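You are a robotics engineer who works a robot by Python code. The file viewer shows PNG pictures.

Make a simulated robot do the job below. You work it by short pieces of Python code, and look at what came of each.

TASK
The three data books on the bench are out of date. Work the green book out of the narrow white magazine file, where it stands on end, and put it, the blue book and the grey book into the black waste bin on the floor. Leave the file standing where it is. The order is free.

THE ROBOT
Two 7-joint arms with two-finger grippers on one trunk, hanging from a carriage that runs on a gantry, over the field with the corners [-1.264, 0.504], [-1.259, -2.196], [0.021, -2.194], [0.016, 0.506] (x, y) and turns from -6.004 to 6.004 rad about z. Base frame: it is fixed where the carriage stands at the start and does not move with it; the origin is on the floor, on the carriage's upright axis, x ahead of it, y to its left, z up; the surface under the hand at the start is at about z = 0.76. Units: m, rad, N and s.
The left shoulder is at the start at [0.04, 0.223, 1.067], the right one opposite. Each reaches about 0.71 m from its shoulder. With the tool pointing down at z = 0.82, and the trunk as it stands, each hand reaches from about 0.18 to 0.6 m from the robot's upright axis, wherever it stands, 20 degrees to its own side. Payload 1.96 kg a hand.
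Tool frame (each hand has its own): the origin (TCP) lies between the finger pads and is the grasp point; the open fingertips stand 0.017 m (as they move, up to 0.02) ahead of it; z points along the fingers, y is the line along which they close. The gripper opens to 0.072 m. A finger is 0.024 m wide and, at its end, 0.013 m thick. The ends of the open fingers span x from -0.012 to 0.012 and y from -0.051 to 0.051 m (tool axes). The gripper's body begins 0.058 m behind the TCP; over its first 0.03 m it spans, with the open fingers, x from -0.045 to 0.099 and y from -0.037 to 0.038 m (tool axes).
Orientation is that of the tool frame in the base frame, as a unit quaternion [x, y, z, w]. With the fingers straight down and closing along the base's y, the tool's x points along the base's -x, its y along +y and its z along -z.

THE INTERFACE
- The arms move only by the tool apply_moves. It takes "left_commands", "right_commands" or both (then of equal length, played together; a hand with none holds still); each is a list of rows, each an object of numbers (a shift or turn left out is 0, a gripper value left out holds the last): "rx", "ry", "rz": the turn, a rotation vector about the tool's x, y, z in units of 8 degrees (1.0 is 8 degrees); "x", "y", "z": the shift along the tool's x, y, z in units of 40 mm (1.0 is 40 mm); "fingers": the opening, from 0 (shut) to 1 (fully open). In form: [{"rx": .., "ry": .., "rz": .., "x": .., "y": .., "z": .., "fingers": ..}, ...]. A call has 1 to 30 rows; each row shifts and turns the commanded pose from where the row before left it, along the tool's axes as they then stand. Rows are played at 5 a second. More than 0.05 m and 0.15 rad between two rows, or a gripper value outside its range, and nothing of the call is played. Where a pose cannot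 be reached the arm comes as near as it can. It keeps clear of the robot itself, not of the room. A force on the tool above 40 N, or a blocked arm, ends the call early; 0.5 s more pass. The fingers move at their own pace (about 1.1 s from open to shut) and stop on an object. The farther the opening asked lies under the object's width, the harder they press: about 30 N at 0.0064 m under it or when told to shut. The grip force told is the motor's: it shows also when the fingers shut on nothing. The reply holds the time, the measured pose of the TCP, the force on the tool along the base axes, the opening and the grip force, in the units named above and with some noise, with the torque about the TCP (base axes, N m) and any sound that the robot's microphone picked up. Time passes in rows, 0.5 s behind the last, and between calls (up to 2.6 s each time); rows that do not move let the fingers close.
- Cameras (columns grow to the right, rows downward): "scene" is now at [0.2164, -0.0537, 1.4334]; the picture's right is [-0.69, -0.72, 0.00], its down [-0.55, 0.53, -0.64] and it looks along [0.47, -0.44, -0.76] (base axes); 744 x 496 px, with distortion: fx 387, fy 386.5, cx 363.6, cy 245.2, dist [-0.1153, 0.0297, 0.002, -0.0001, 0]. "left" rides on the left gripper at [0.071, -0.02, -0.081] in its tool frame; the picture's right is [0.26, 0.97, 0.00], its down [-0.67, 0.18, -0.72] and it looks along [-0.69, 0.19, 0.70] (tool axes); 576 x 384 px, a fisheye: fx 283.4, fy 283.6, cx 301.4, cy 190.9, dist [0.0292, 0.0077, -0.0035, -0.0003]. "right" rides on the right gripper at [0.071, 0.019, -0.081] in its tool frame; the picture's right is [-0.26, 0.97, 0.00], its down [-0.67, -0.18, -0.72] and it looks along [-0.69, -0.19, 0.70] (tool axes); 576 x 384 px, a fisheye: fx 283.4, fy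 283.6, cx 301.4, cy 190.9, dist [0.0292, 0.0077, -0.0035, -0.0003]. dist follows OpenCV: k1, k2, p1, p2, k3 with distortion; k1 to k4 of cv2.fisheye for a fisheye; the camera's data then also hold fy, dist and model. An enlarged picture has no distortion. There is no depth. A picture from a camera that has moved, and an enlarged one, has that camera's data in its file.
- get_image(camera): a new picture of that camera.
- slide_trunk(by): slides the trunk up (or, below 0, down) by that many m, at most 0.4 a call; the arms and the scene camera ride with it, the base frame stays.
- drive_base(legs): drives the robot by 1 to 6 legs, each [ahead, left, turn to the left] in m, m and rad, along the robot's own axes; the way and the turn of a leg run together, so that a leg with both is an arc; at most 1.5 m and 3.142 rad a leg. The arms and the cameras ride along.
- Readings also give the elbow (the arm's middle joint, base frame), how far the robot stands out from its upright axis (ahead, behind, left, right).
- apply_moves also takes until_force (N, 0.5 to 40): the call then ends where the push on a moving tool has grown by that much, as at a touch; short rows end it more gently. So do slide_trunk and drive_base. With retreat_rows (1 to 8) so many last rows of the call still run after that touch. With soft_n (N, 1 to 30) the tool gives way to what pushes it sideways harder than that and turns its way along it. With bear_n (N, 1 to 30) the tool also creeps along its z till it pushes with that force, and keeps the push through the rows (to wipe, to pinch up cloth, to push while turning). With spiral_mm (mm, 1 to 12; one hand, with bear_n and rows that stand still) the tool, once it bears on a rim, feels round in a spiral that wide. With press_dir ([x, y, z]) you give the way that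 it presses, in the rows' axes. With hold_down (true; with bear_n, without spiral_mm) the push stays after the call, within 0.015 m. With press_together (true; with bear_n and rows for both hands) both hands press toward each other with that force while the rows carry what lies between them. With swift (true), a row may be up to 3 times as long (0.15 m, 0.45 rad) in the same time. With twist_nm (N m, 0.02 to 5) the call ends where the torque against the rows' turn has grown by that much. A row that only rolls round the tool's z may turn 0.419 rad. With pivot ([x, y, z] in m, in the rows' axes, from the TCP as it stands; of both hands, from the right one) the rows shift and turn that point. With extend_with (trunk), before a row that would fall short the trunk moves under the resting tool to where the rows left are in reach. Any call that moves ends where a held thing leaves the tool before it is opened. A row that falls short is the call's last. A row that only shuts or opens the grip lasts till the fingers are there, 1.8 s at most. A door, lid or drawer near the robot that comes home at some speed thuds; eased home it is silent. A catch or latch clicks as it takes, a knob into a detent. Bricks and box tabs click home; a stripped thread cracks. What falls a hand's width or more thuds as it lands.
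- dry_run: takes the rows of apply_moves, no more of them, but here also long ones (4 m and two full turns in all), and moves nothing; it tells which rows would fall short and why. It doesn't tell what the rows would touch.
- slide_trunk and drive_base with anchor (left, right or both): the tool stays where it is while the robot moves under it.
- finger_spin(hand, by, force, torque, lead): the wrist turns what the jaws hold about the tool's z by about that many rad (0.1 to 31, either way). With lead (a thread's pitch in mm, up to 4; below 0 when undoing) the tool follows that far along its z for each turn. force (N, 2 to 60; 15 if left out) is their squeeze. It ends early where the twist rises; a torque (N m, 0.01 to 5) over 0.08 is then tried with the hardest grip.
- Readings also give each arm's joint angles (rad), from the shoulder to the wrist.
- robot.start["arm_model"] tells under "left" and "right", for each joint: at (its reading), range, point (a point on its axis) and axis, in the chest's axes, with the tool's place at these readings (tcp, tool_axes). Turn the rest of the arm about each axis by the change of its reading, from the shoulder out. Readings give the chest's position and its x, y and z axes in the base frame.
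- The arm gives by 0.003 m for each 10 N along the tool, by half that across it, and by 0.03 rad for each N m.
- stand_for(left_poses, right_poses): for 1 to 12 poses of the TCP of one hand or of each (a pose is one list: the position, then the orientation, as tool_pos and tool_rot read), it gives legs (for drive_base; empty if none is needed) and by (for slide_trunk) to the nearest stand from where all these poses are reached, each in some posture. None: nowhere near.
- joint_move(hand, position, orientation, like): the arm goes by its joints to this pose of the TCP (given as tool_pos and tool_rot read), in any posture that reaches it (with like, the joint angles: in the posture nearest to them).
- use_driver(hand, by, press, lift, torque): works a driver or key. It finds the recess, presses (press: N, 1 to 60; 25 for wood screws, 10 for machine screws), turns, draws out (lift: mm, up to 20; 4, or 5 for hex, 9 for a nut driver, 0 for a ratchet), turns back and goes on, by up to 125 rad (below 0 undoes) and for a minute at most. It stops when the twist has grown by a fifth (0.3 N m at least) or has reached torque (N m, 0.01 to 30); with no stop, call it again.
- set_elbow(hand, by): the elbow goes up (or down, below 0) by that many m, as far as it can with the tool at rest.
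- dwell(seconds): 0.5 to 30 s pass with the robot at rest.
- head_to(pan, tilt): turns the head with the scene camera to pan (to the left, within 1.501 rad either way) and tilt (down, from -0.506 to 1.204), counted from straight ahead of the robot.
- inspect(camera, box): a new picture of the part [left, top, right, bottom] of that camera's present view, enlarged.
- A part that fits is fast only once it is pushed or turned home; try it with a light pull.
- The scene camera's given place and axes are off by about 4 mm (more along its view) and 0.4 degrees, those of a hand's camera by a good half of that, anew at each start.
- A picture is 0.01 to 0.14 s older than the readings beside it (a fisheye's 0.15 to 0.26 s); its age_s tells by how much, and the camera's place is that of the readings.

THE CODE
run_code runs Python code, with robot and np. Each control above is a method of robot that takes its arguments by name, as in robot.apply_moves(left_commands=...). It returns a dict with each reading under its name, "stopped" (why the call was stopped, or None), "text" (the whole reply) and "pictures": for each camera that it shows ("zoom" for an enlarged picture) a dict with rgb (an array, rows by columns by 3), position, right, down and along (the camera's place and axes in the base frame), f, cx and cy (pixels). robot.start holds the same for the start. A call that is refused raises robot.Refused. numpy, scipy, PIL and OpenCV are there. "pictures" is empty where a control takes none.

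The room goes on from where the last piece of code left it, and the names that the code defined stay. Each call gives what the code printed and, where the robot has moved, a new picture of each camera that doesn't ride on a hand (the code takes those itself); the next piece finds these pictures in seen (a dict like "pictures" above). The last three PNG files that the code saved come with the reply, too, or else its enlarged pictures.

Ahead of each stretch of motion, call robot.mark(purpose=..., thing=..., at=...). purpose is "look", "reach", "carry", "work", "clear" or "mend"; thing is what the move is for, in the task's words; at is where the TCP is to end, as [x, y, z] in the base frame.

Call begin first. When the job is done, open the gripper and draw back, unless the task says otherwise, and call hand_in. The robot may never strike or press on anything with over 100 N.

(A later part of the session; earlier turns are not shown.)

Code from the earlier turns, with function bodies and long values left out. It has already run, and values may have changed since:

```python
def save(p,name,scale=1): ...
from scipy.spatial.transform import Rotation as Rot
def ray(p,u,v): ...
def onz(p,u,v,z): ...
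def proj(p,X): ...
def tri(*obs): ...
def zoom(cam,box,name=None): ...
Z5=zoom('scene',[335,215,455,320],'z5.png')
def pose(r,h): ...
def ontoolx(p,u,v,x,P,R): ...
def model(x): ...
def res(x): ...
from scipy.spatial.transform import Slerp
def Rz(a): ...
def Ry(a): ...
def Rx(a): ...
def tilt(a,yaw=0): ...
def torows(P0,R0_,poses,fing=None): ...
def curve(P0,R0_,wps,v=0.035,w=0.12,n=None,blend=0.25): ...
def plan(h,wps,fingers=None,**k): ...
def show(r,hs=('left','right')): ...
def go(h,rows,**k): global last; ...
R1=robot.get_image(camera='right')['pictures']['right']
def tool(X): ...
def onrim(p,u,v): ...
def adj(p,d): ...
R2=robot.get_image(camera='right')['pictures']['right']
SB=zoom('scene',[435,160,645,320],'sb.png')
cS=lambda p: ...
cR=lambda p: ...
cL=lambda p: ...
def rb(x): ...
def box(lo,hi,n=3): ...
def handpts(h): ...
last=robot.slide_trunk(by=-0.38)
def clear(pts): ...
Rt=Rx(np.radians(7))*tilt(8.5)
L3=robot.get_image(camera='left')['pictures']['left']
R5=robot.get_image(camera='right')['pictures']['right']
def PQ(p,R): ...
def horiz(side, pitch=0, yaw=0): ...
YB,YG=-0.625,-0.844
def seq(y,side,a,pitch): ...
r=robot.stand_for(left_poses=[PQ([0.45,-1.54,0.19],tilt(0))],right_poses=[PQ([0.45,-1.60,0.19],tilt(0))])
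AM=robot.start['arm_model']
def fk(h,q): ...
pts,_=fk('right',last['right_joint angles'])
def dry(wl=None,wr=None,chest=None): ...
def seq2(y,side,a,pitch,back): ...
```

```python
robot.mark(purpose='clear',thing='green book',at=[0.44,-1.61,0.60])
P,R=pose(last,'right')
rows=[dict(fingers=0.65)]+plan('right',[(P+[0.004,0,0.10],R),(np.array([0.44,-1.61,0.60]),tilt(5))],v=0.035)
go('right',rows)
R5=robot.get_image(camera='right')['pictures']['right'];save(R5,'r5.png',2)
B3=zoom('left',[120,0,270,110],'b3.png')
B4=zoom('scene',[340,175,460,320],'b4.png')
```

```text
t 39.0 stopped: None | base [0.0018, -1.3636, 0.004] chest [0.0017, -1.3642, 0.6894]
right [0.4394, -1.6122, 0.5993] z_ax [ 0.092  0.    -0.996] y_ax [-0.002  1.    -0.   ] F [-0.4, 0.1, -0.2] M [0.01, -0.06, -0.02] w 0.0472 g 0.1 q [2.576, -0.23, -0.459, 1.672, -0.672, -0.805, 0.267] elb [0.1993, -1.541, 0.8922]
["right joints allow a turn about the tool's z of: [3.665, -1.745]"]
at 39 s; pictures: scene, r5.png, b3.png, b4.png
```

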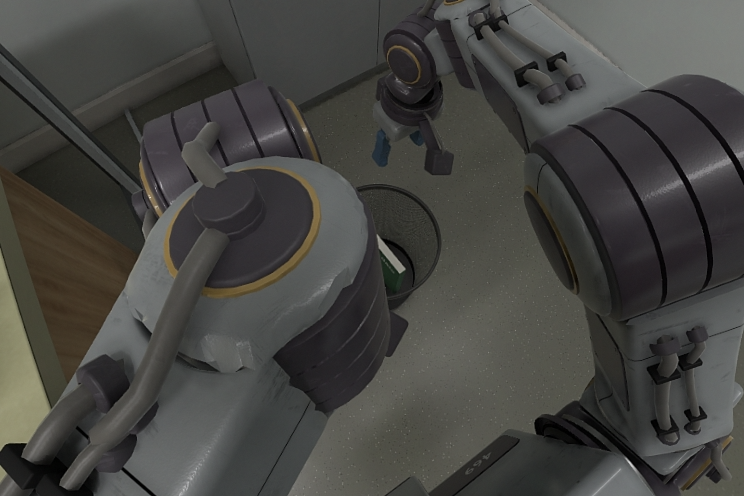

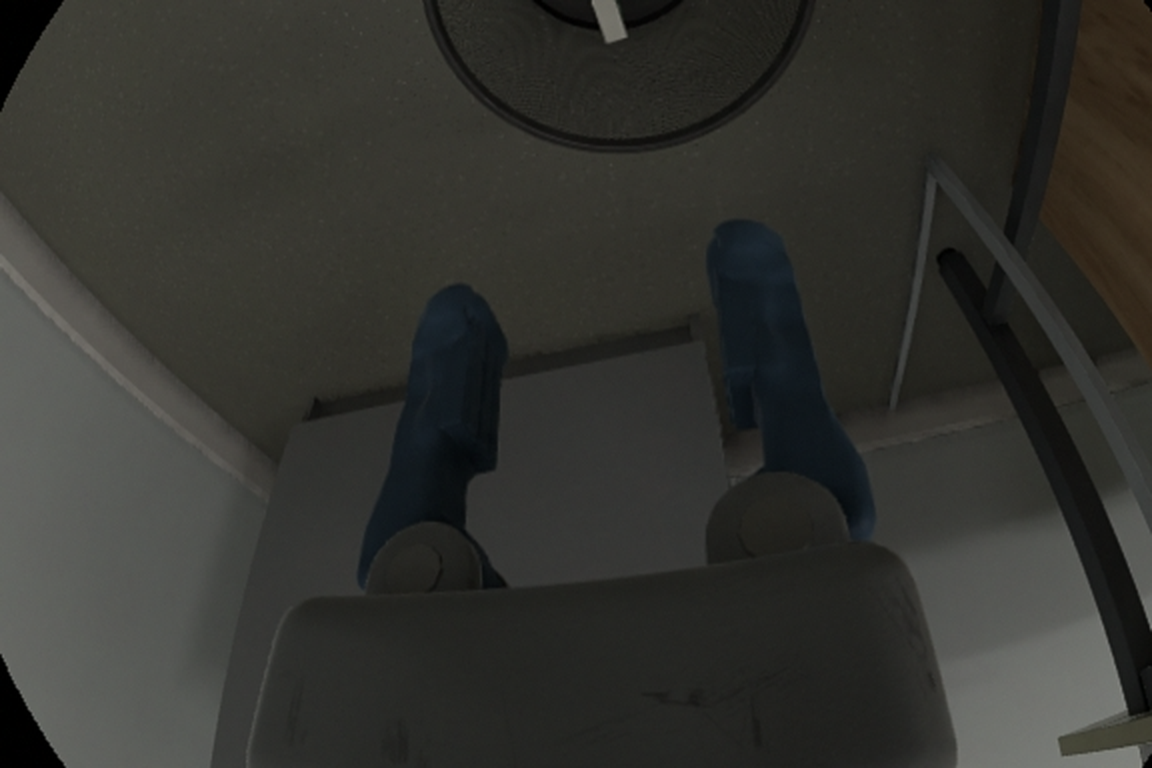

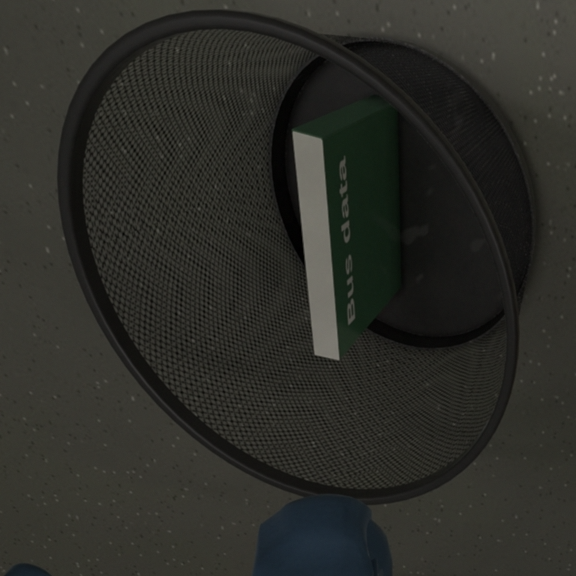

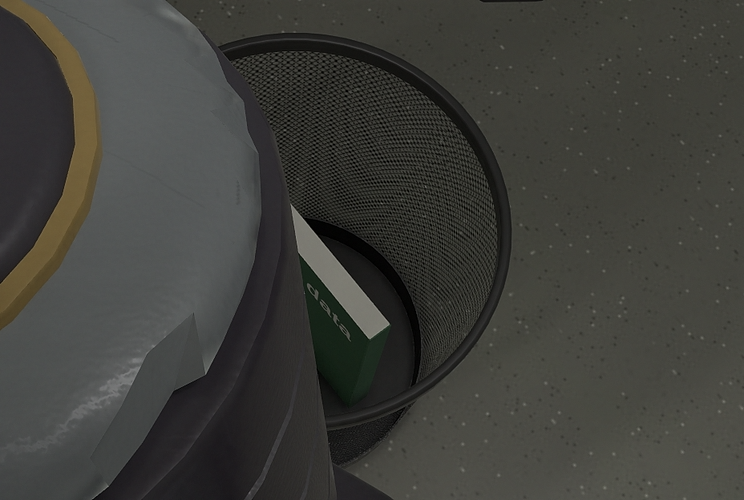

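```python
print('green top',[onz(cL(B3),u,v,0.197) for u,v in [(293,130),(323,138),(339,359),(314,354)]],[onz(cS(B4),u,v,0.197) for u,v in [(390,324),(369,340)]],onz(cR(R5),302.5,21.5,0.197),onz(cR(R5),313.5,18.5,0.197))
print('green bottom',[onz(cL(B3),u,v,0.005) for u,v in [(402,288),(398,110)]],[onz(cS(B4),u,v,0.005) for u,v in [(350,406),(368,392)]])
robot.mark(purpose='reach',thing='blue book and grey book',at=[0.495,-0.844,0.782])
last=robot.slide_trunk(by=0.38);show(last,('right',))
if last['stopped'] is None:
    bx,by,hd=last['robot x, y, heading'];d=Rz(-hd).apply([-0.05-bx,-0.735-by,0])
    last=robot.drive_base(legs=[[float(d[0]),float(d[1]),0.0]]);show(last)
S3=robot.get_image(camera='scene')['pictures']['scene']
L3=robot.get_image(camera='left')['pictures']['left'];save(L3,'l3.png',2)
R6=robot.get_image(camera='right')['pictures']['right'];save(R6,'r6.png',2)
```

```text
green top [array([ 0.3757, -1.6166,  0.197 ]), array([ 0.3748, -1.5988,  0.197 ]), array([ 0.5084, -1.5931,  0.197 ]), array([ 0.5097, -1.611 ,  0.197 ])] [array([ 0.3766, -1.6205,  0.197 ]), array([ 0.3755, -1.6025,  0.197 ])] [ 0.5078 -1.6209  0.197 ] [ 0.5072 -1.6021  0.197 ]
green bottom [array([ 0.5121, -1.5908,  0.005 ]), array([ 0.3818, -1.5975,  0.005 ])] [array([ 0.379 , -1.6046,  0.005 ]), array([ 0.3802, -1.6232,  0.005 ])]
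t 44.1 stopped: None | base [0.0018, -1.3636, 0.004] chest [0.002, -1.3641, 1.0686]
right [0.4389, -1.6122, 0.9783] z_ax [ 0.092  0.    -0.996] y_ax [-0.002  1.    -0.   ] F [1.0, 0.0, -0.5] M [-0.03, 0.02, 0.02] w 0.0472 g 0.1 q [2.573, -0.234, -0.464, 1.674, -0.679, -0.799, 0.271] elb [0.1996, -1.5375, 1.2695]
t 47.7 stopped: None | base [-0.0508, -0.7346, 0.001] chest [-0.0495, -0.7371, 1.0678]
left [0.2592, -0.773, 1.0997] z_ax [ 0.  0. -1.] y_ax [-0.002  1.     0.   ] F [-0.5, 0.7, -0.8] M [0.0, 0.0, 0.01] w 0.0717 g 0.1 q [2.784, -0.187, 1.049, 1.401, 0.923, -1.293, 0.14] elb [0.0918, -0.5844, 1.2985]
right [0.3876, -0.9837, 0.9792] z_ax [ 0.092 -0.002 -0.996] y_ax [-0.002  1.    -0.002] F [-0.1, -0.3, 0.5] M [0.01, 0.03, -0.02] w 0.0472 g 0.1 q [2.574, -0.232, -0.464, 1.672, -0.679, -0.803, 0.271] elb [0.1501, -0.9087, 1.271]
at 48 s; pictures: scene, l3.png, r6.png
```

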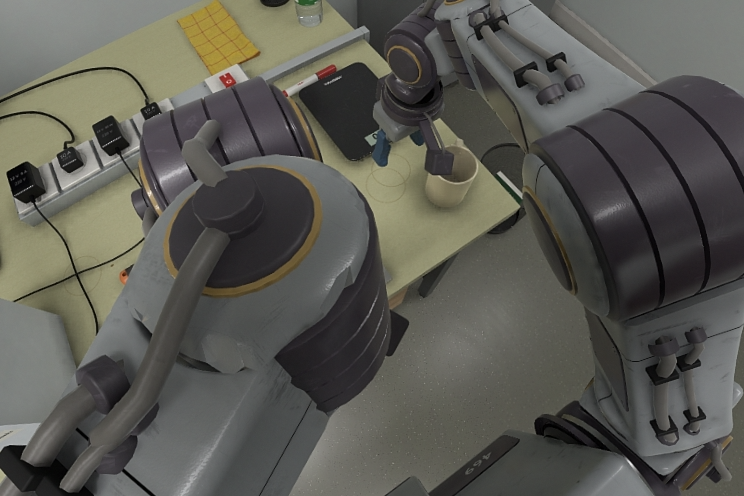

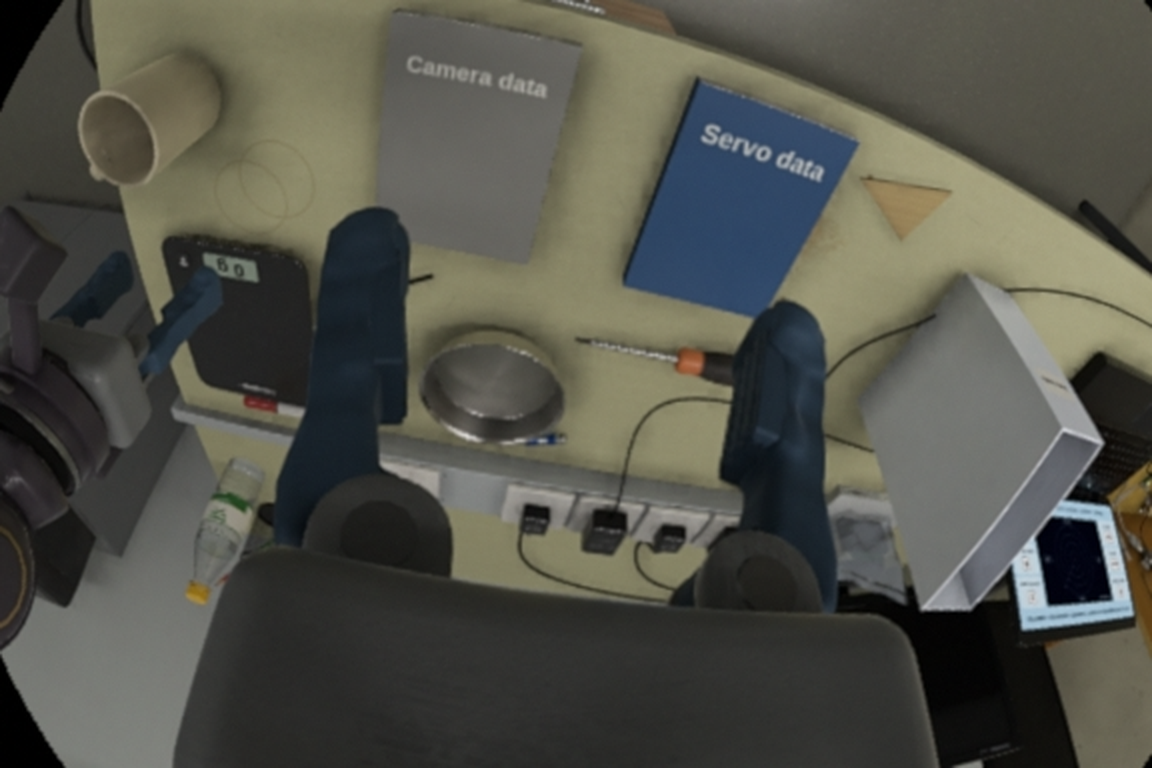

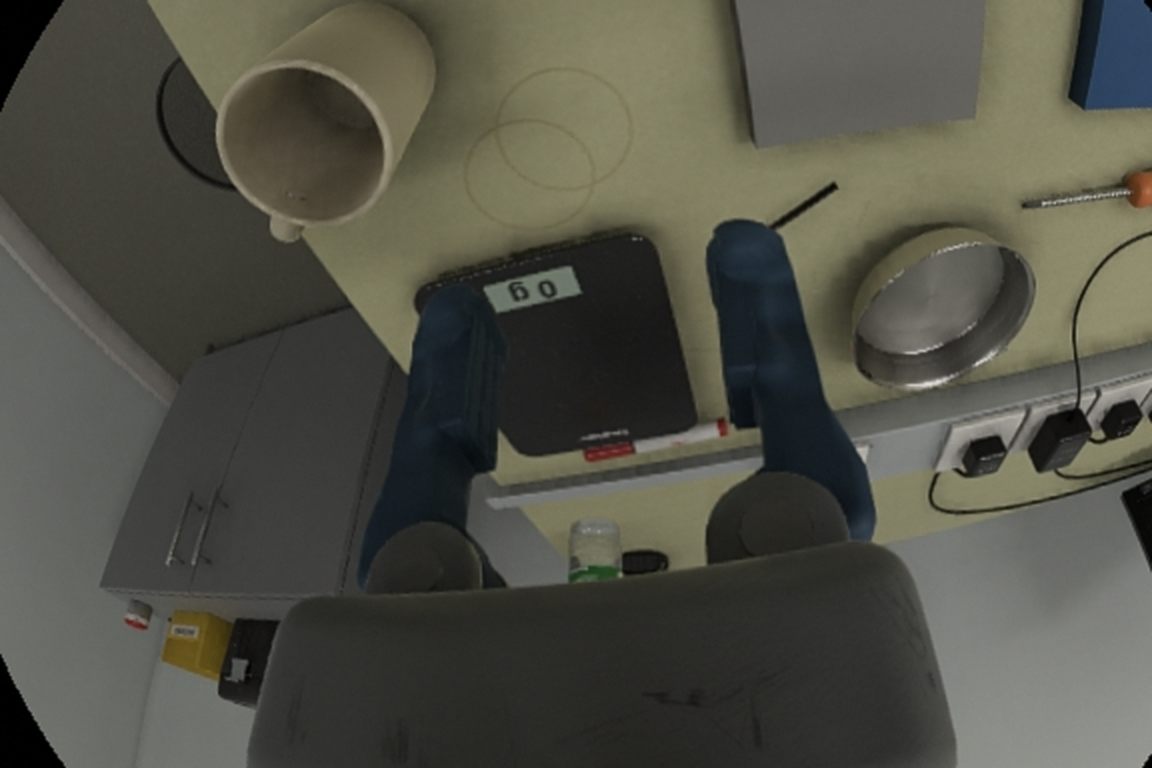

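```python
h2=lambda p,u,v:(p,u/2,v/2)
print('grey far y+',tri(h2(cL(L3),527,263),h2(cR(R6),975,118),(cS(SB),245,145)),tri(h2(cL(L3),527,263),h2(cR(R6),975,118)))
print('grey far y-',tri(h2(cR(R6),757,148),(cS(SB),333,72)))
print('blue far y-',tri(h2(cL(L3),626,286),h2(cR(R6),1084,109),(cS(SB),188,196)),tri(h2(cR(R6),1084,109),h2(cR(R1),161,214)),tri(h2(cR(R6),1084,109),h2(cR(R2),109,265)))
print('blue near',tri(h2(cL(L3),702,80),(cS(SB),408,337)),tri(h2(cL(L3),859,143),(cS(SB),304,447)))
print('grey near',tri(h2(cL(L3),393,12),(cS(SB),544,185)),tri(h2(cL(L3),582,45),(cS(SB),461,274)))
print('allen',tri(h2(cL(L3),432,277),h2(cR(R6),836,186),(cS(SB),254,88)), onz(cS(SB),259,25,0.76))
print('driver tip',tri(h2(cL(L3),577,340),h2(cR(R6),1022,206),(cS(SB),120,143)),onz(cL(L3),690/2,348/2,0.77),onz(cR(R1),365/2,170/2,0.77))
print('bowl',onz(cL(L3),490/2,345/2,0.795),onz(cR(R6),950/2,245/2,0.795),onz(cL(L3),495/2,328/2,0.76))
print('edge',[onz(cL(L3),u/2,v/2,0.757) for u,v in [(600,22),(760,70),(900,132)]])
print('mug',onz(cL(L3),120/2,137/2,0.86),onz(cR(R6),305/2,142/2,0.86))
```

```text
grey far y+ (array([ 0.4765, -0.7782,  0.7721]), [0.0007, 0.0018, 0.0024]) (array([ 0.4756, -0.778 ,  0.7714]), [0.0006, 0.0006])
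grey far y- (array([ 0.4767, -0.9155,  0.7718]), [0.0014, 0.0014])
blue far y- (array([ 0.4746, -0.6915,  0.7746]), [0.0029, 0.0032, 0.0021]) (array([ 0.4742, -0.6946,  0.7746]), [0.0019, 0.0019]) (array([ 0.4727, -0.6963,  0.7762]), [0.0015, 0.0015])
blue near (array([ 0.2839, -0.6907,  0.7749]), [0.001, 0.001]) (array([ 0.286 , -0.5555,  0.7762]), [0.0005, 0.0005])
grey near (array([ 0.286 , -0.913 ,  0.7726]), [0.0007, 0.0007]) (array([ 0.2856, -0.7785,  0.7703]), [0.0021, 0.0021])
allen (array([ 0.5208, -0.8631,  0.7582]), [0.0018, 0.0015, 0.0006]) [ 0.5671 -0.9423  0.76  ]
driver tip (array([ 0.5578, -0.7152,  0.762 ]), [0.0032, 0.003, 0.001]) [ 0.534  -0.6038  0.77  ] [ 0.5253 -0.5233  0.77  ]
bowl [ 0.5588 -0.7956  0.795 ] [ 0.5512 -0.7969  0.795 ] [ 0.5681 -0.7943  0.76  ]
edge [array([ 0.2664, -0.7701,  0.757 ]), array([ 0.2646, -0.6478,  0.757 ]), array([ 0.2665, -0.5148,  0.757 ])]
mug [ 0.3651 -1.0907  0.86  ] [ 0.369  -1.0974  0.86  ]
at 48 s; pictures: none, as the robot has not moved
```

```python
def plan2(wl,wr,fl=None,fr=None,**k):
    n=max(len(plan('left',wl,**k)),len(plan('right',wr,**k)))
    return plan('left',wl,fingers=fl,n=n,**k),plan('right',wr,fingers=fr,n=n,**k)
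def go2(rr,**k):
    global last
    last=robot.apply_moves(left_commands=rr[0],right_commands=rr[1],**k);show(last);return last
YB,YG=-0.625,-0.846
Rp=tilt(5)
rr=plan2([([0.46,YB-0.01,0.90],Rp),([0.495,YB,0.808],Rp)],[([0.485,YG-0.015,0.87],Rp),([0.4955,YG,0.808],Rp)],fl=0.65,v=0.034)
t=robot.dry_run(left_commands=rr[0],right_commands=rr[1])['text'];print(t,len(rr[0]))
t2=dry([([0.495,YB,0.808],Rp),([0.495,YB,0.781],Rp),([0.40,YB,0.781],Rp)],[([0.4955,YG,0.808],Rp),([0.4955,YG,0.781],Rp),([0.40,YG,0.781],Rp)]);print(t2)
if t.startswith('every') and t2.startswith('every'):
    robot.mark(purpose='reach',thing='blue book and grey book',at=[0.495,YG,0.781])
    go2(rr)
    L4=robot.get_image(camera='left')['pictures']['left'];save(L4,'l4.png',2)
    R7=robot.get_image(camera='right')['pictures']['right'];save(R7,'r7.png',2)
```

```text
every row is in reach 15
every row is in reach
t 51.1 stopped: None | base [-0.0508, -0.7342, 0.001] chest [-0.0496, -0.7363, 1.0672]
left [0.492, -0.6215, 0.8084] z_ax [ 0.082  0.004 -0.997] y_ax [-0.004  1.     0.004] F [0.6, 0.7, -0.3] M [0.0, 0.01, -0.03] w 0.0468 g 0.2 q [1.791, -0.171, 0.346, 0.764, 0.52, -0.878, -0.199] elb [0.243, -0.5655, 1.0979]
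right [0.496, -0.8462, 0.809] z_ax [ 0.084  0.    -0.996] y_ax [0. 1. 0.] F [-0.3, -0.5, -0.3] M [0.03, 0.02, 0.02] w 0.0472 g 0.1 q [1.813, -0.267, -0.188, 0.799, -0.368, -0.895, 0.527] elb [0.2421, -0.8936, 1.1008]
["left joints allow a turn about the tool's z of: [4.014, -3.665]", "right joints allow a turn about the tool's z of: [3.665, -4.014]"]
at 51 s; pictures: scene, l4.png, r7.png
```

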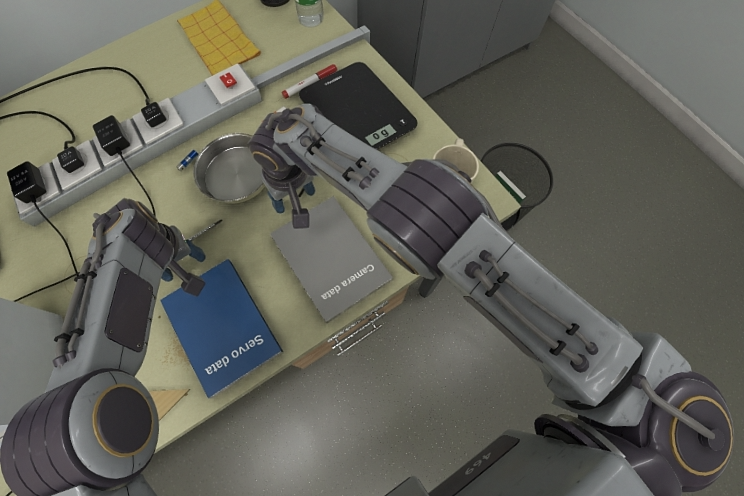

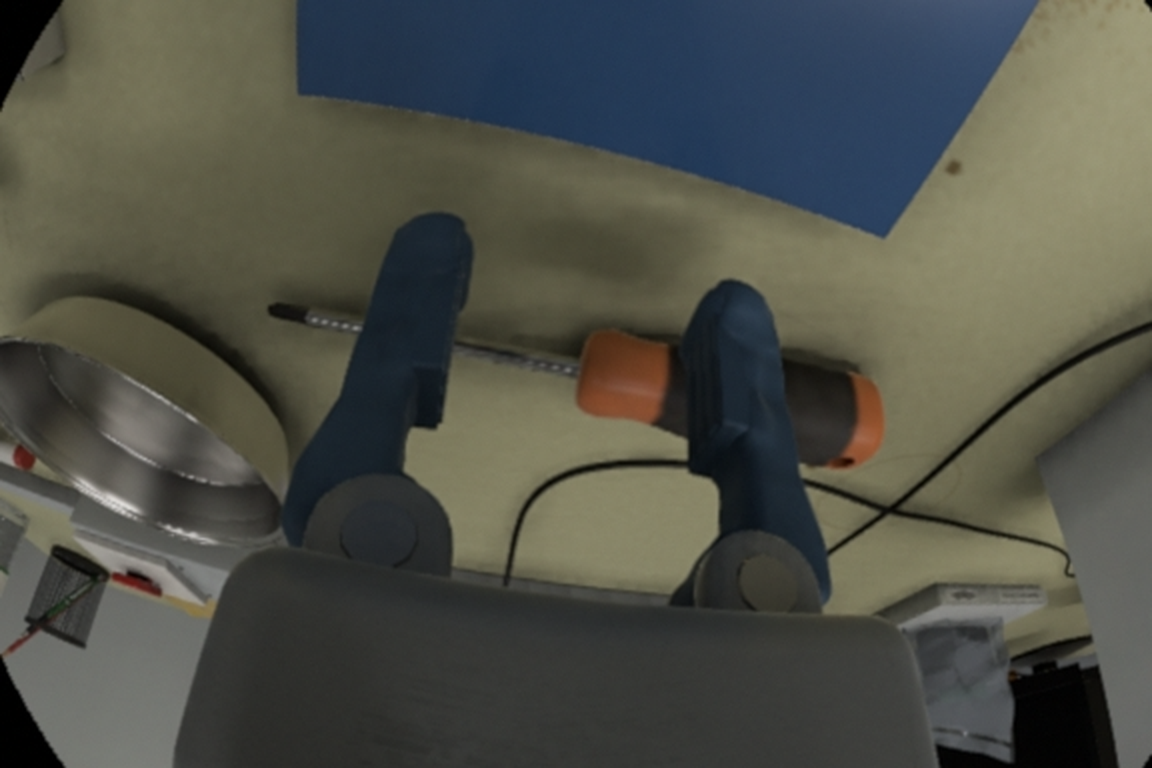

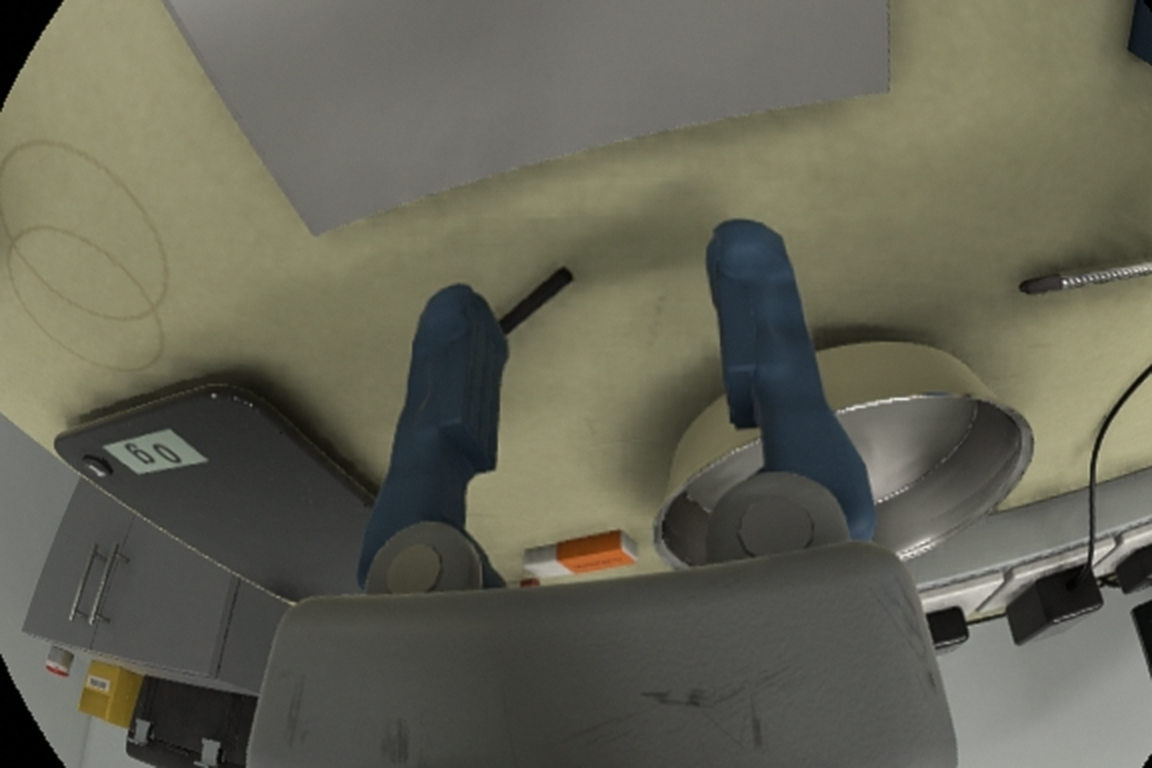

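```python
print('blue far y-',tri(h2(cL(L4),297,95),h2(cL(L3),626,286)),tri(h2(cL(L4),297,95),h2(cR(R6),1084,109)))
print('blue far y+',tri(h2(cL(L4),885,239),(cS(SB),81,288)))
print('grey far y+',tri(h2(cR(R7),889,91),h2(cR(R6),975,118)),'y-',tri(h2(cR(R7),315,235),h2(cR(R6),757,148)))
for z in (0.771,0.774,0.777):
    a,b,c,d=onz(*h2(cL(L4),297,95),z),onz(*h2(cL(L4),885,239),z),onz(*h2(cR(R7),889,91),z),onz(*h2(cR(R7),315,235),z)
    print(z,a,b,np.linalg.norm(a-b),c,d,np.linalg.norm(c-d))
print('allen',tri(h2(cR(R7),569,273),h2(cR(R6),836,186)))
print('spot',tri(h2(cL(L4),953,167),h2(cR(R1),291,97),(cS(Z5),631,241)))
print('rings',tri(h2(cR(R7),157,313),h2(cR(R6),594,182)))
```

```text
blue far y- (array([ 0.4724, -0.6899,  0.7799]), [0.0004, 0.0004]) (array([ 0.4747, -0.6931,  0.7729]), [0.0016, 0.0016])
blue far y+ (array([ 0.4743, -0.5554,  0.777 ]), [0.0, 0.0])
grey far y+ (array([ 0.4727, -0.78  ,  0.7741]), [0.0007, 0.0007]) y- (array([ 0.4743, -0.9156,  0.7725]), [0.0004, 0.0004])
0.771 [ 0.4774 -0.6945  0.771 ] [ 0.4773 -0.5507  0.771 ] 0.1437280450732907 [ 0.4735 -0.7784  0.771 ] [ 0.4746 -0.9166  0.771 ] 0.1382549668039248
0.774 [ 0.4759 -0.693   0.774 ] [ 0.4758 -0.5531  0.774 ] 0.139873289473884 [ 0.4721 -0.7798  0.774 ] [ 0.4731 -0.9143  0.774 ] 0.13452018188814593
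0.777 [ 0.4743 -0.6915  0.777 ] [ 0.4743 -0.5555  0.777 ] 0.13601853387447707 [ 0.4706 -0.7811  0.777 ] [ 0.4717 -0.9119  0.777 ] 0.13078539697236694
allen (array([ 0.5207, -0.8636,  0.7548]), [0.001, 0.001])
spot (array([ 0.4553, -0.5377,  0.7609]), [0.0005, 0.0011, 0.0014])
rings (array([ 0.4859, -1.0118,  0.755 ]), [0.0008, 0.0008])
at 51 s; pictures: none, as the robot has not moved
```

```python
go2(plan2([([0.494,-0.624,0.782],Rp)],[([0.494,-0.847,0.780],Rp)],v=0.006),until_force=3.0)
if last['stopped'] is None:
    robot.mark(purpose='work',thing='blue book and grey book',at=[0.407,-0.847,0.78])
    go2(plan2([([0.407,-0.624,0.782],Rp)],[([0.407,-0.847,0.780],Rp)],v=0.009))
S4=robot.get_image(camera='scene')['pictures']['scene'];save(S4,'s4.png',2)
L5=robot.get_image(camera='left')['pictures']['left'];save(L5,'l5.png',1.5)
R8=robot.get_image(camera='right')['pictures']['right'];save(R8,'r8.png',1.5)
```

```text
t 53.6 stopped: stopped in row 7 (right hand): the force on the tool changed by as much as was asked; the commanded pose now lies on the row's line, as far along as the tool got | base [-0.0508, -0.7342, 0.001] chest [-0.0496, -0.7363, 1.0672]
left [0.4991, -0.6249, 0.7813] z_ax [ 0.092 -0.002 -0.996] y_ax [-0.002  1.    -0.002] F [0.4, 0.7, 0.8] M [0.01, -0.03, 0.02] w 0.0468 g 0.0 q [1.679, -0.197, 0.298, 0.641, 0.478, -0.89, -0.18] elb [0.2445, -0.5712, 1.0667]
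right [0.494, -0.8459, 0.7807] z_ax [ 0.084  0.    -0.996] y_ax [-0.002  1.    -0.   ] F [-1.2, -0.6, 1.3] M [0.02, -0.01, 0.01] w 0.0472 g 0.0 q [1.735, -0.265, -0.199, 0.756, -0.34, -0.864, 0.513] elb [0.2418, -0.8938, 1.0831]
["left joints allow a turn about the tool's z of: [3.84, -3.491]", "right joints allow a turn about the tool's z of: [3.491, -4.014]", "stopped in row 7 (right hand): the force on the tool changed by as much as was asked; the commanded pose now lies on the row's line, as far along as the tool got"]
at 54 s; pictures: scene, s4.png, l5.png, r8.png
```

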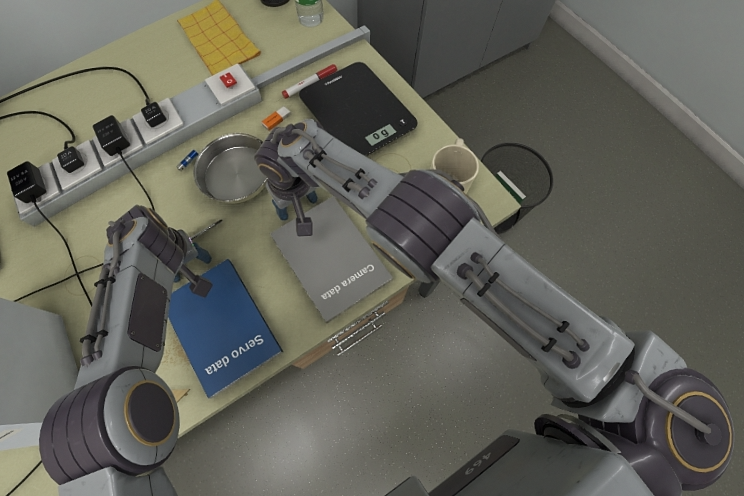

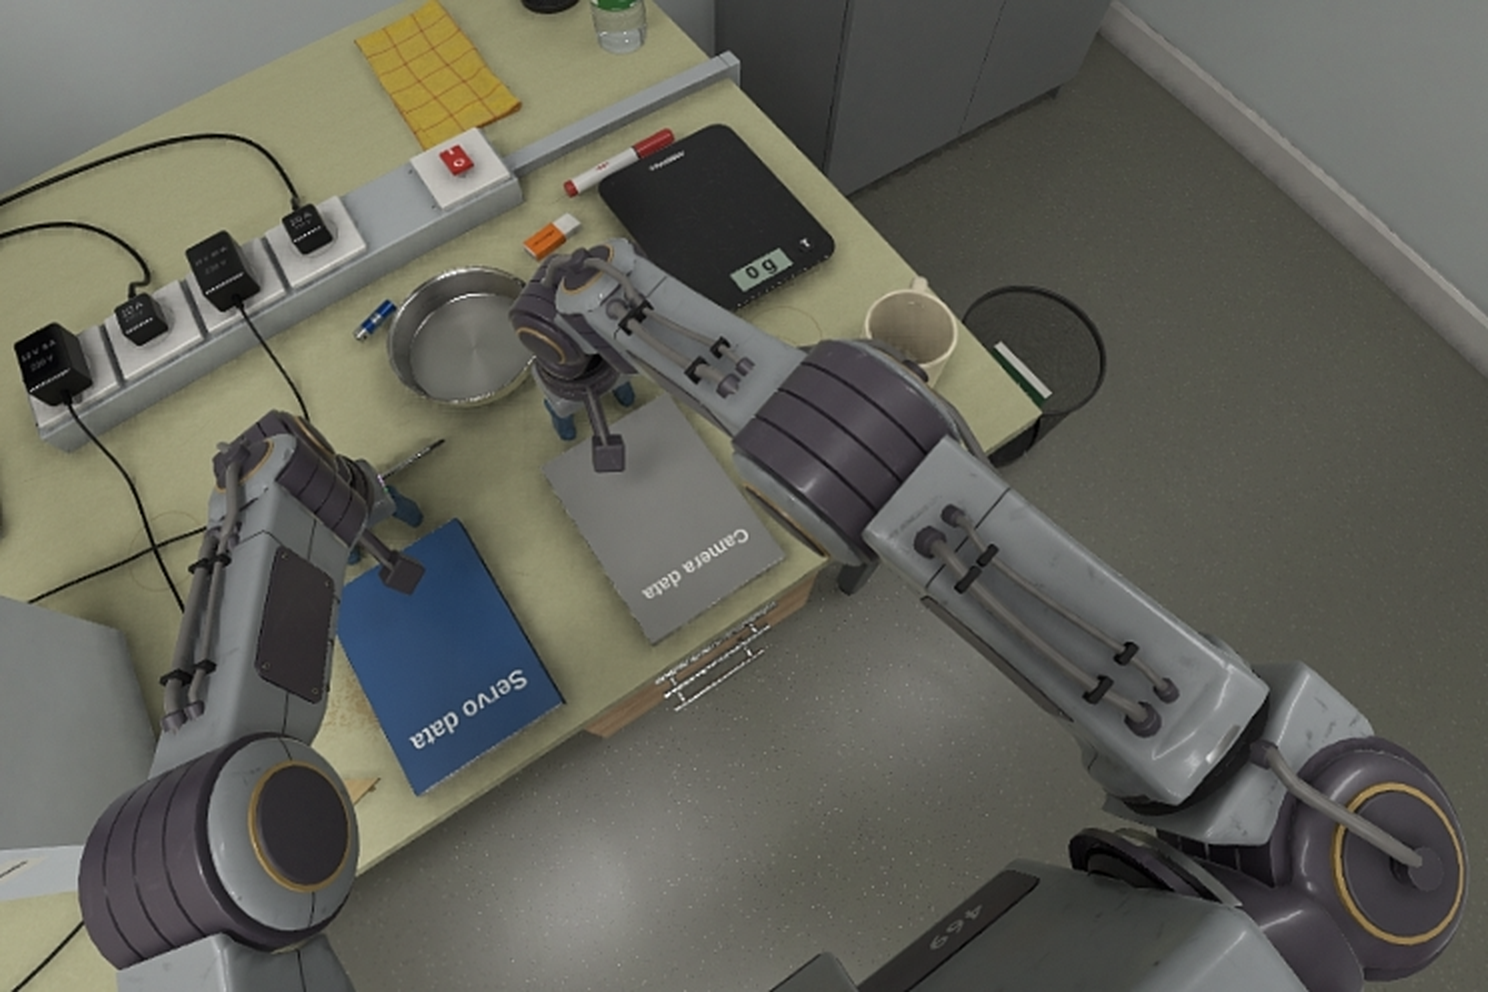

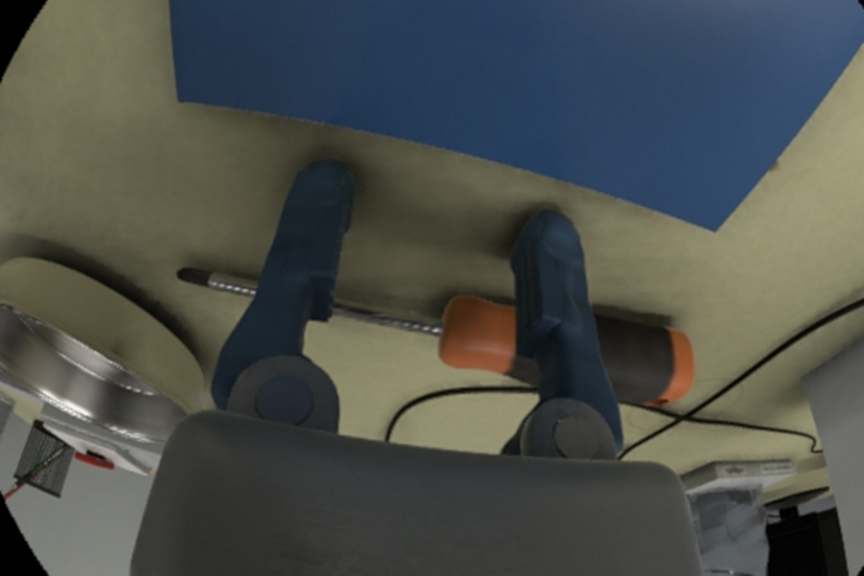

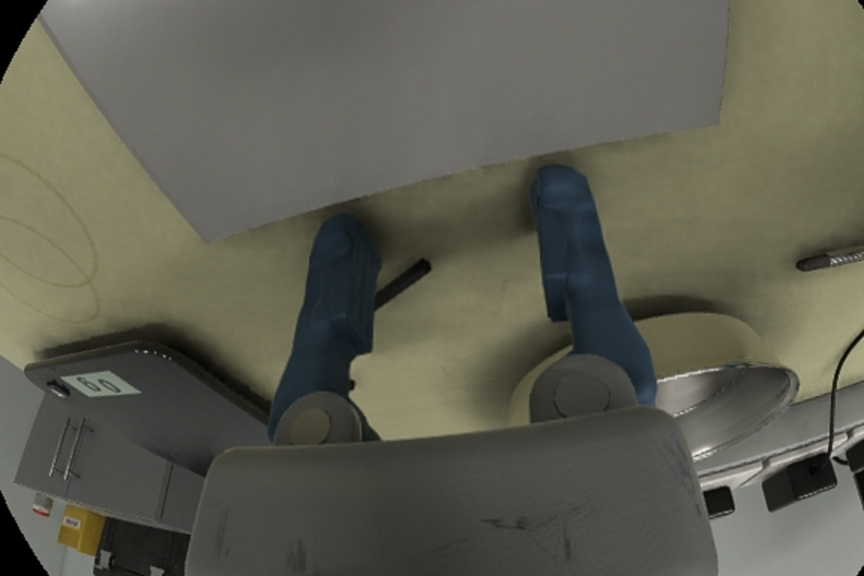

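```python
robot.mark(purpose='work',thing='blue book and grey book',at=[0.407,-0.847,0.783])
PL,RL=pose(last,'left');PR,RR=pose(last,'right')
go2(plan2([(PL+[-0.008,0,0.002],RL),(PL+[-0.089,0,0.002],RL)],[(PR+[-0.005,0,0.0025],RR),(PR+[-0.087,0,0.0025],RR)],v=0.009))
S4=robot.get_image(camera='scene')['pictures']['scene'];save(S4,'s4.png',2)
C1=zoom('scene',[180,230,440,450],'c1.png')
```

```text
t 56.5 stopped: None | base [-0.0508, -0.7342, 0.001] chest [-0.0492, -0.7363, 1.0675]
left [0.4093, -0.6272, 0.7837] z_ax [ 0.092 -0.002 -0.996] y_ax [ 0.006  1.    -0.002] F [1.6, 0.4, 0.1] M [-0.01, -0.01, -0.01] w 0.0468 g 0.1 q [1.983, -0.01, 0.529, 1.429, 0.552, -0.442, -0.075] elb [0.2408, -0.5271, 1.1495]
right [0.4077, -0.8486, 0.7833] z_ax [ 0.088  0.002 -0.996] y_ax [-0.002  1.     0.002] F [0.6, -0.4, -0.2] M [-0.01, -0.03, -0.03] w 0.0472 g 0.0 q [2.089, -0.311, 0.019, 1.484, -0.124, -0.494, 0.353] elb [0.2183, -0.8755, 1.1662]
["left joints allow a turn about the tool's z of: [3.491, -3.665]", "right joints allow a turn about the tool's z of: [3.665, -3.491]"]
at 57 s; pictures: scene, s4.png, c1.png
```

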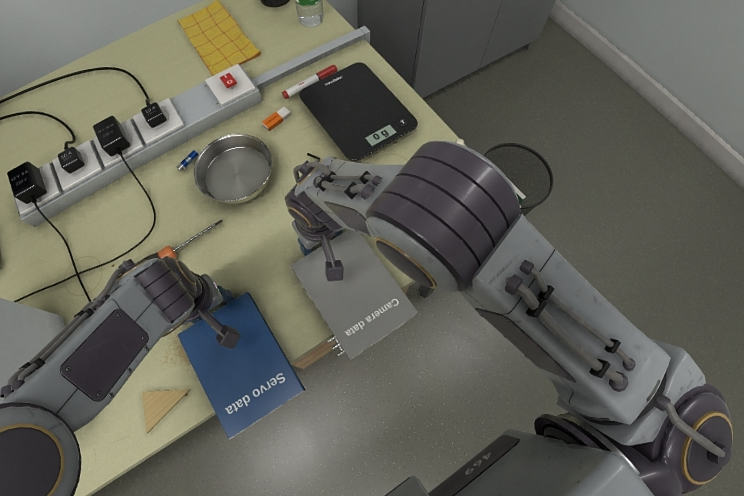

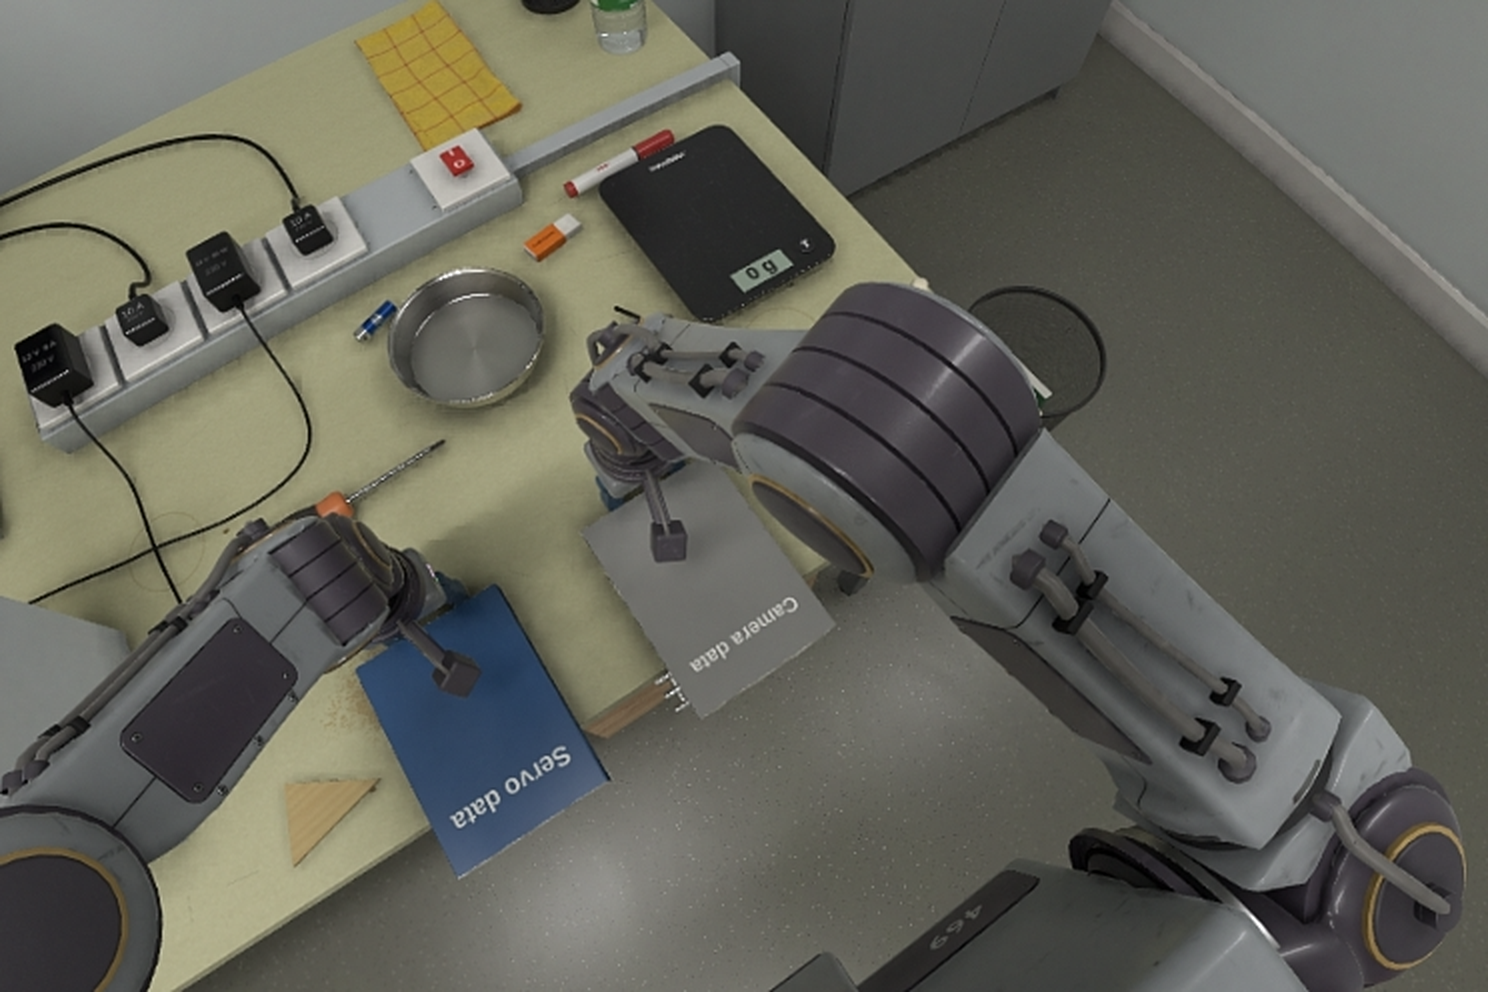

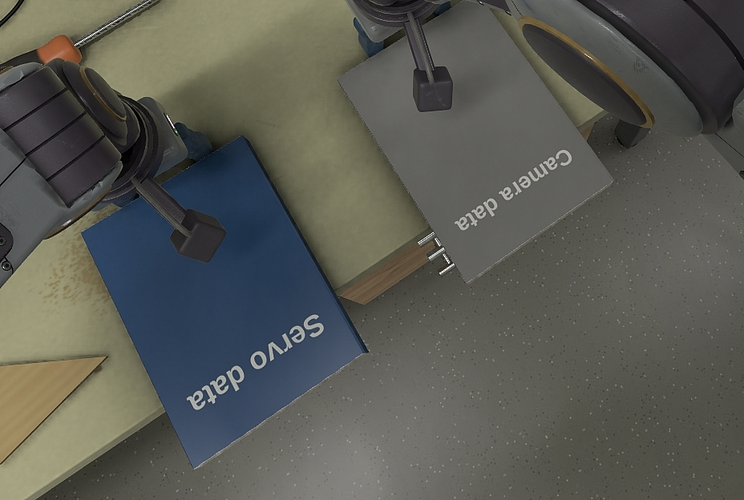

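```python
print('blue',[onz(cS(C1),u,v,0.777) for u,v in [(243,135),(81,232),(194,468),(365,352)]])
print('grey',[onz(cS(C1),u,v,0.777) for u,v in [(339,78),(467,282),(613,181)]])
print('edge',[onz(cS(C1),u,v,0.76) for u,v in [(30,498),(160,408),(338,288),(428,227),(603,110)]])
YBg,YGg=-0.615,-0.858
HL,HR=horiz(-1,0),horiz(1,0)
def mid(Ra,Rb,t): return Slerp([0,1],Rot.concatenate([Ra,Rb]))(t)
def seq3(y,H,back,s,carry):
    b=np.array([back,0,0])
    return [(np.array([0.413,y,0.83]),Rp),(np.array([0.39,y,0.875]),mid(Rp,H,0.3)),(np.array([0.16,y,0.82])+b,mid(Rp,H,0.8)),(np.array([0.165,y,0.769])+b,H),(np.array([0.231,y,0.769])+b,H),(np.array([0.225,y,0.85])+b,H),
      (np.array([0.18,y,0.98])+b,Rz(s*0.3)*horiz(s,45)),(np.array(carry)+b,tilt(0))]
for back in (0.16,0.2,0.24):
    bx=-0.05-back
    print(back,dry(seq3(YBg,HL,back,-1,[bx+0.36,-0.66,1.09]),seq3(YGg,HR,back,1,[bx+0.42,-0.905,1.09])))
```

```text
blue [array([ 0.4026, -0.6928,  0.777 ]), array([ 0.4045, -0.557 ,  0.777 ]), array([ 0.2144, -0.5566,  0.777 ]), array([ 0.2129, -0.6909,  0.777 ])]
grey [array([ 0.401 , -0.7784,  0.777 ]), array([ 0.2123, -0.7773,  0.777 ]), array([ 0.212 , -0.9101,  0.777 ])]
edge [array([ 0.2628, -0.4482,  0.76  ]), array([ 0.2643, -0.5479,  0.76  ]), array([ 0.2644, -0.6949,  0.76  ]), array([ 0.2647, -0.7749,  0.76  ]), array([ 0.2642, -0.9417,  0.76  ])]
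0.16 left hand would fall short: row 7, 8 (row 7: joint 5 at its end (1 is at the shoulder); short by 0.066 m and 0.401 rad; another posture of the arm reaches the last pose; with extend_with the robot looks for a place from which the rows are in reach)
right hand would fall short: row 7, 8 (row 7: joint 5 at its end (1 is at the shoulder); short by 0.066 m and 0.401 rad; another posture of the arm reaches the last pose; with extend_with the robot looks for a place from which the rows are in reach)
0.2 left hand would fall short: row 8 (row 8: joint 3, 6 at its end (1 is at the shoulder); short by 0.139 m and 1.484 rad; another posture of the arm reaches the last pose; with extend_with the robot looks for a place from which the rows are in reach)
right hand would fall short: row 8 (row 8: joint 3, 6 at its end (1 is at the shoulder); short by 0.122 m and 1.466 rad; another posture of the arm reaches the last pose; with extend_with the robot looks for a place from which the rows are in reach)
0.24 every row is in reach
at 57 s; pictures: scene
```

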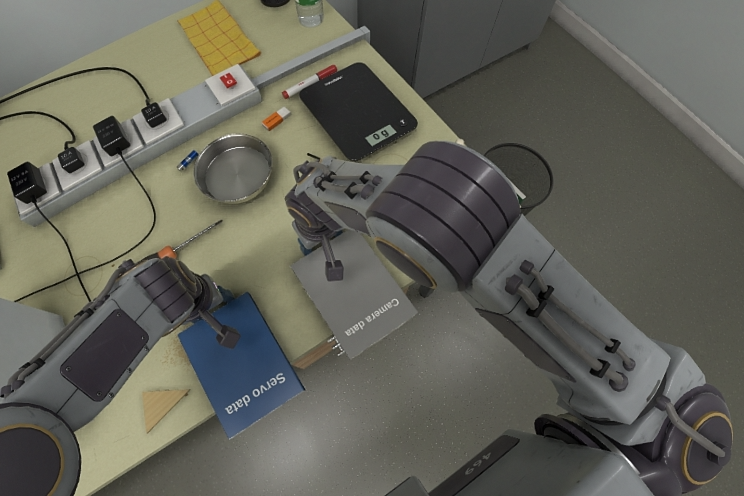

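```python
robot.mark(purpose='reach',thing='blue book and grey book',at=[0.231,YGg,0.769])
rr=plan2([([0.413,-0.625,0.825],Rp),([0.405,YBg,0.865],mid(Rp,HL,0.25))],[([0.412,-0.849,0.825],Rp),([0.405,YGg,0.865],mid(Rp,HR,0.25))],v=0.025)
for r in rr:
    for row in r[2:]: row['fingers']=0.85
go2(rr)
if last['stopped'] is None:
    last=robot.drive_base(legs=[[-0.25,0,0]]);show(last)
    rr=plan2([([0.155,YBg,0.815],mid(Rp,HL,0.75)),([0.162,YBg,0.769],HL)],[([0.155,YGg,0.815],mid(Rp,HR,0.75)),([0.162,YGg,0.769],HR)],v=0.025)
    t=robot.dry_run(left_commands=rr[0],right_commands=rr[1])['text'];print(t)
    if t.startswith('every') and last['stopped'] is None: go2(rr)
S5=robot.get_image(camera='scene')['pictures']['scene']
L6=robot.get_image(camera='left')['pictures']['left'];save(L6,'l6.png',2)
R9=robot.get_image(camera='right')['pictures']['right'];save(R9,'r9.png',2)
```

```text
t 58.7 stopped: None | base [-0.0508, -0.7342, 0.001] chest [-0.0495, -0.7364, 1.0672]
left [0.4046, -0.6132, 0.8653] z_ax [ 0.398 -0.229 -0.888] y_ax [-0.234  0.911 -0.339] F [-0.6, -0.2, 0.0] M [-0.01, -0.03, 0.0] w 0.061 g 0.0 q [2.236, 0.365, 0.63, 1.887, 0.468, -0.028, 0.187] elb [0.2001, -0.4322, 1.2025]
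right [0.4039, -0.8573, 0.8659] z_ax [ 0.394  0.232 -0.889] y_ax [0.232 0.911 0.34 ] F [-0.7, 0.3, 0.5] M [-0.04, 0.02, 0.0] w 0.0613 g 0.0 q [2.412, -0.026, 0.168, 1.911, -0.091, -0.065, 0.459] elb [0.1852, -0.9459, 1.2443]
["left joints allow a turn about the tool's z of: [3.665, -3.142]", "right joints allow a turn about the tool's z of: [2.967, -2.094]"]
t 60.8 stopped: None | base [-0.2969, -0.7359, -0.002] chest [-0.2969, -0.7363, 1.0664]
left [0.1589, -0.6155, 0.8654] z_ax [ 0.396 -0.233 -0.888] y_ax [-0.228  0.912 -0.34 ] F [-0.9, 0.1, 0.8] M [0.04, 0.0, 0.0] w 0.061 g 0.1 q [2.236, 0.365, 0.63, 1.885, 0.468, -0.03, 0.187] elb [-0.0461, -0.4368, 1.2055]
right [0.1568, -0.8584, 0.865] z_ax [ 0.394  0.229 -0.89 ] y_ax [0.236 0.911 0.339] F [-0.4, -0.2, -0.3] M [0.02, -0.05, -0.02] w 0.0613 g 0.0 q [2.412, -0.026, 0.168, 1.911, -0.089, -0.065, 0.459] elb [-0.06, -0.9425, 1.2442]
every row is in reach
t 64.5 stopped: None | base [-0.2973, -0.7359, -0.002] chest [-0.297, -0.7363, 1.0662]
left [0.1608, -0.6145, 0.7673] z_ax [ 1.     0.002 -0.002] y_ax [-0.002  0.004 -1.   ] F [-0.4, -0.1, -0.7] M [-0.03, -0.01, 0.0] w 0.061 g 0.0 q [0.695, 0.398, 1.271, 1.435, -1.459, 0.627, -0.906] elb [-0.1011, -0.436, 0.8692]
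right [0.1615, -0.8581, 0.7705] z_ax [ 1.     0.001 -0.001] y_ax [0.001 0.003 1.   ] F [0.4, -0.2, 0.2] M [0.0, 0.0, 0.0] w 0.0613 g 0.0 q [1.471, -0.159, -0.005, 1.583, -0.956, 1.765, 0.607] elb [-0.002, -0.92, 1.0151]
["left joints allow a turn about the tool's z of: [2.094, -4.363]", "right joints allow a turn about the tool's z of: [2.618, -5.236]"]
at 65 s; pictures: scene, l6.png, r9.png
```

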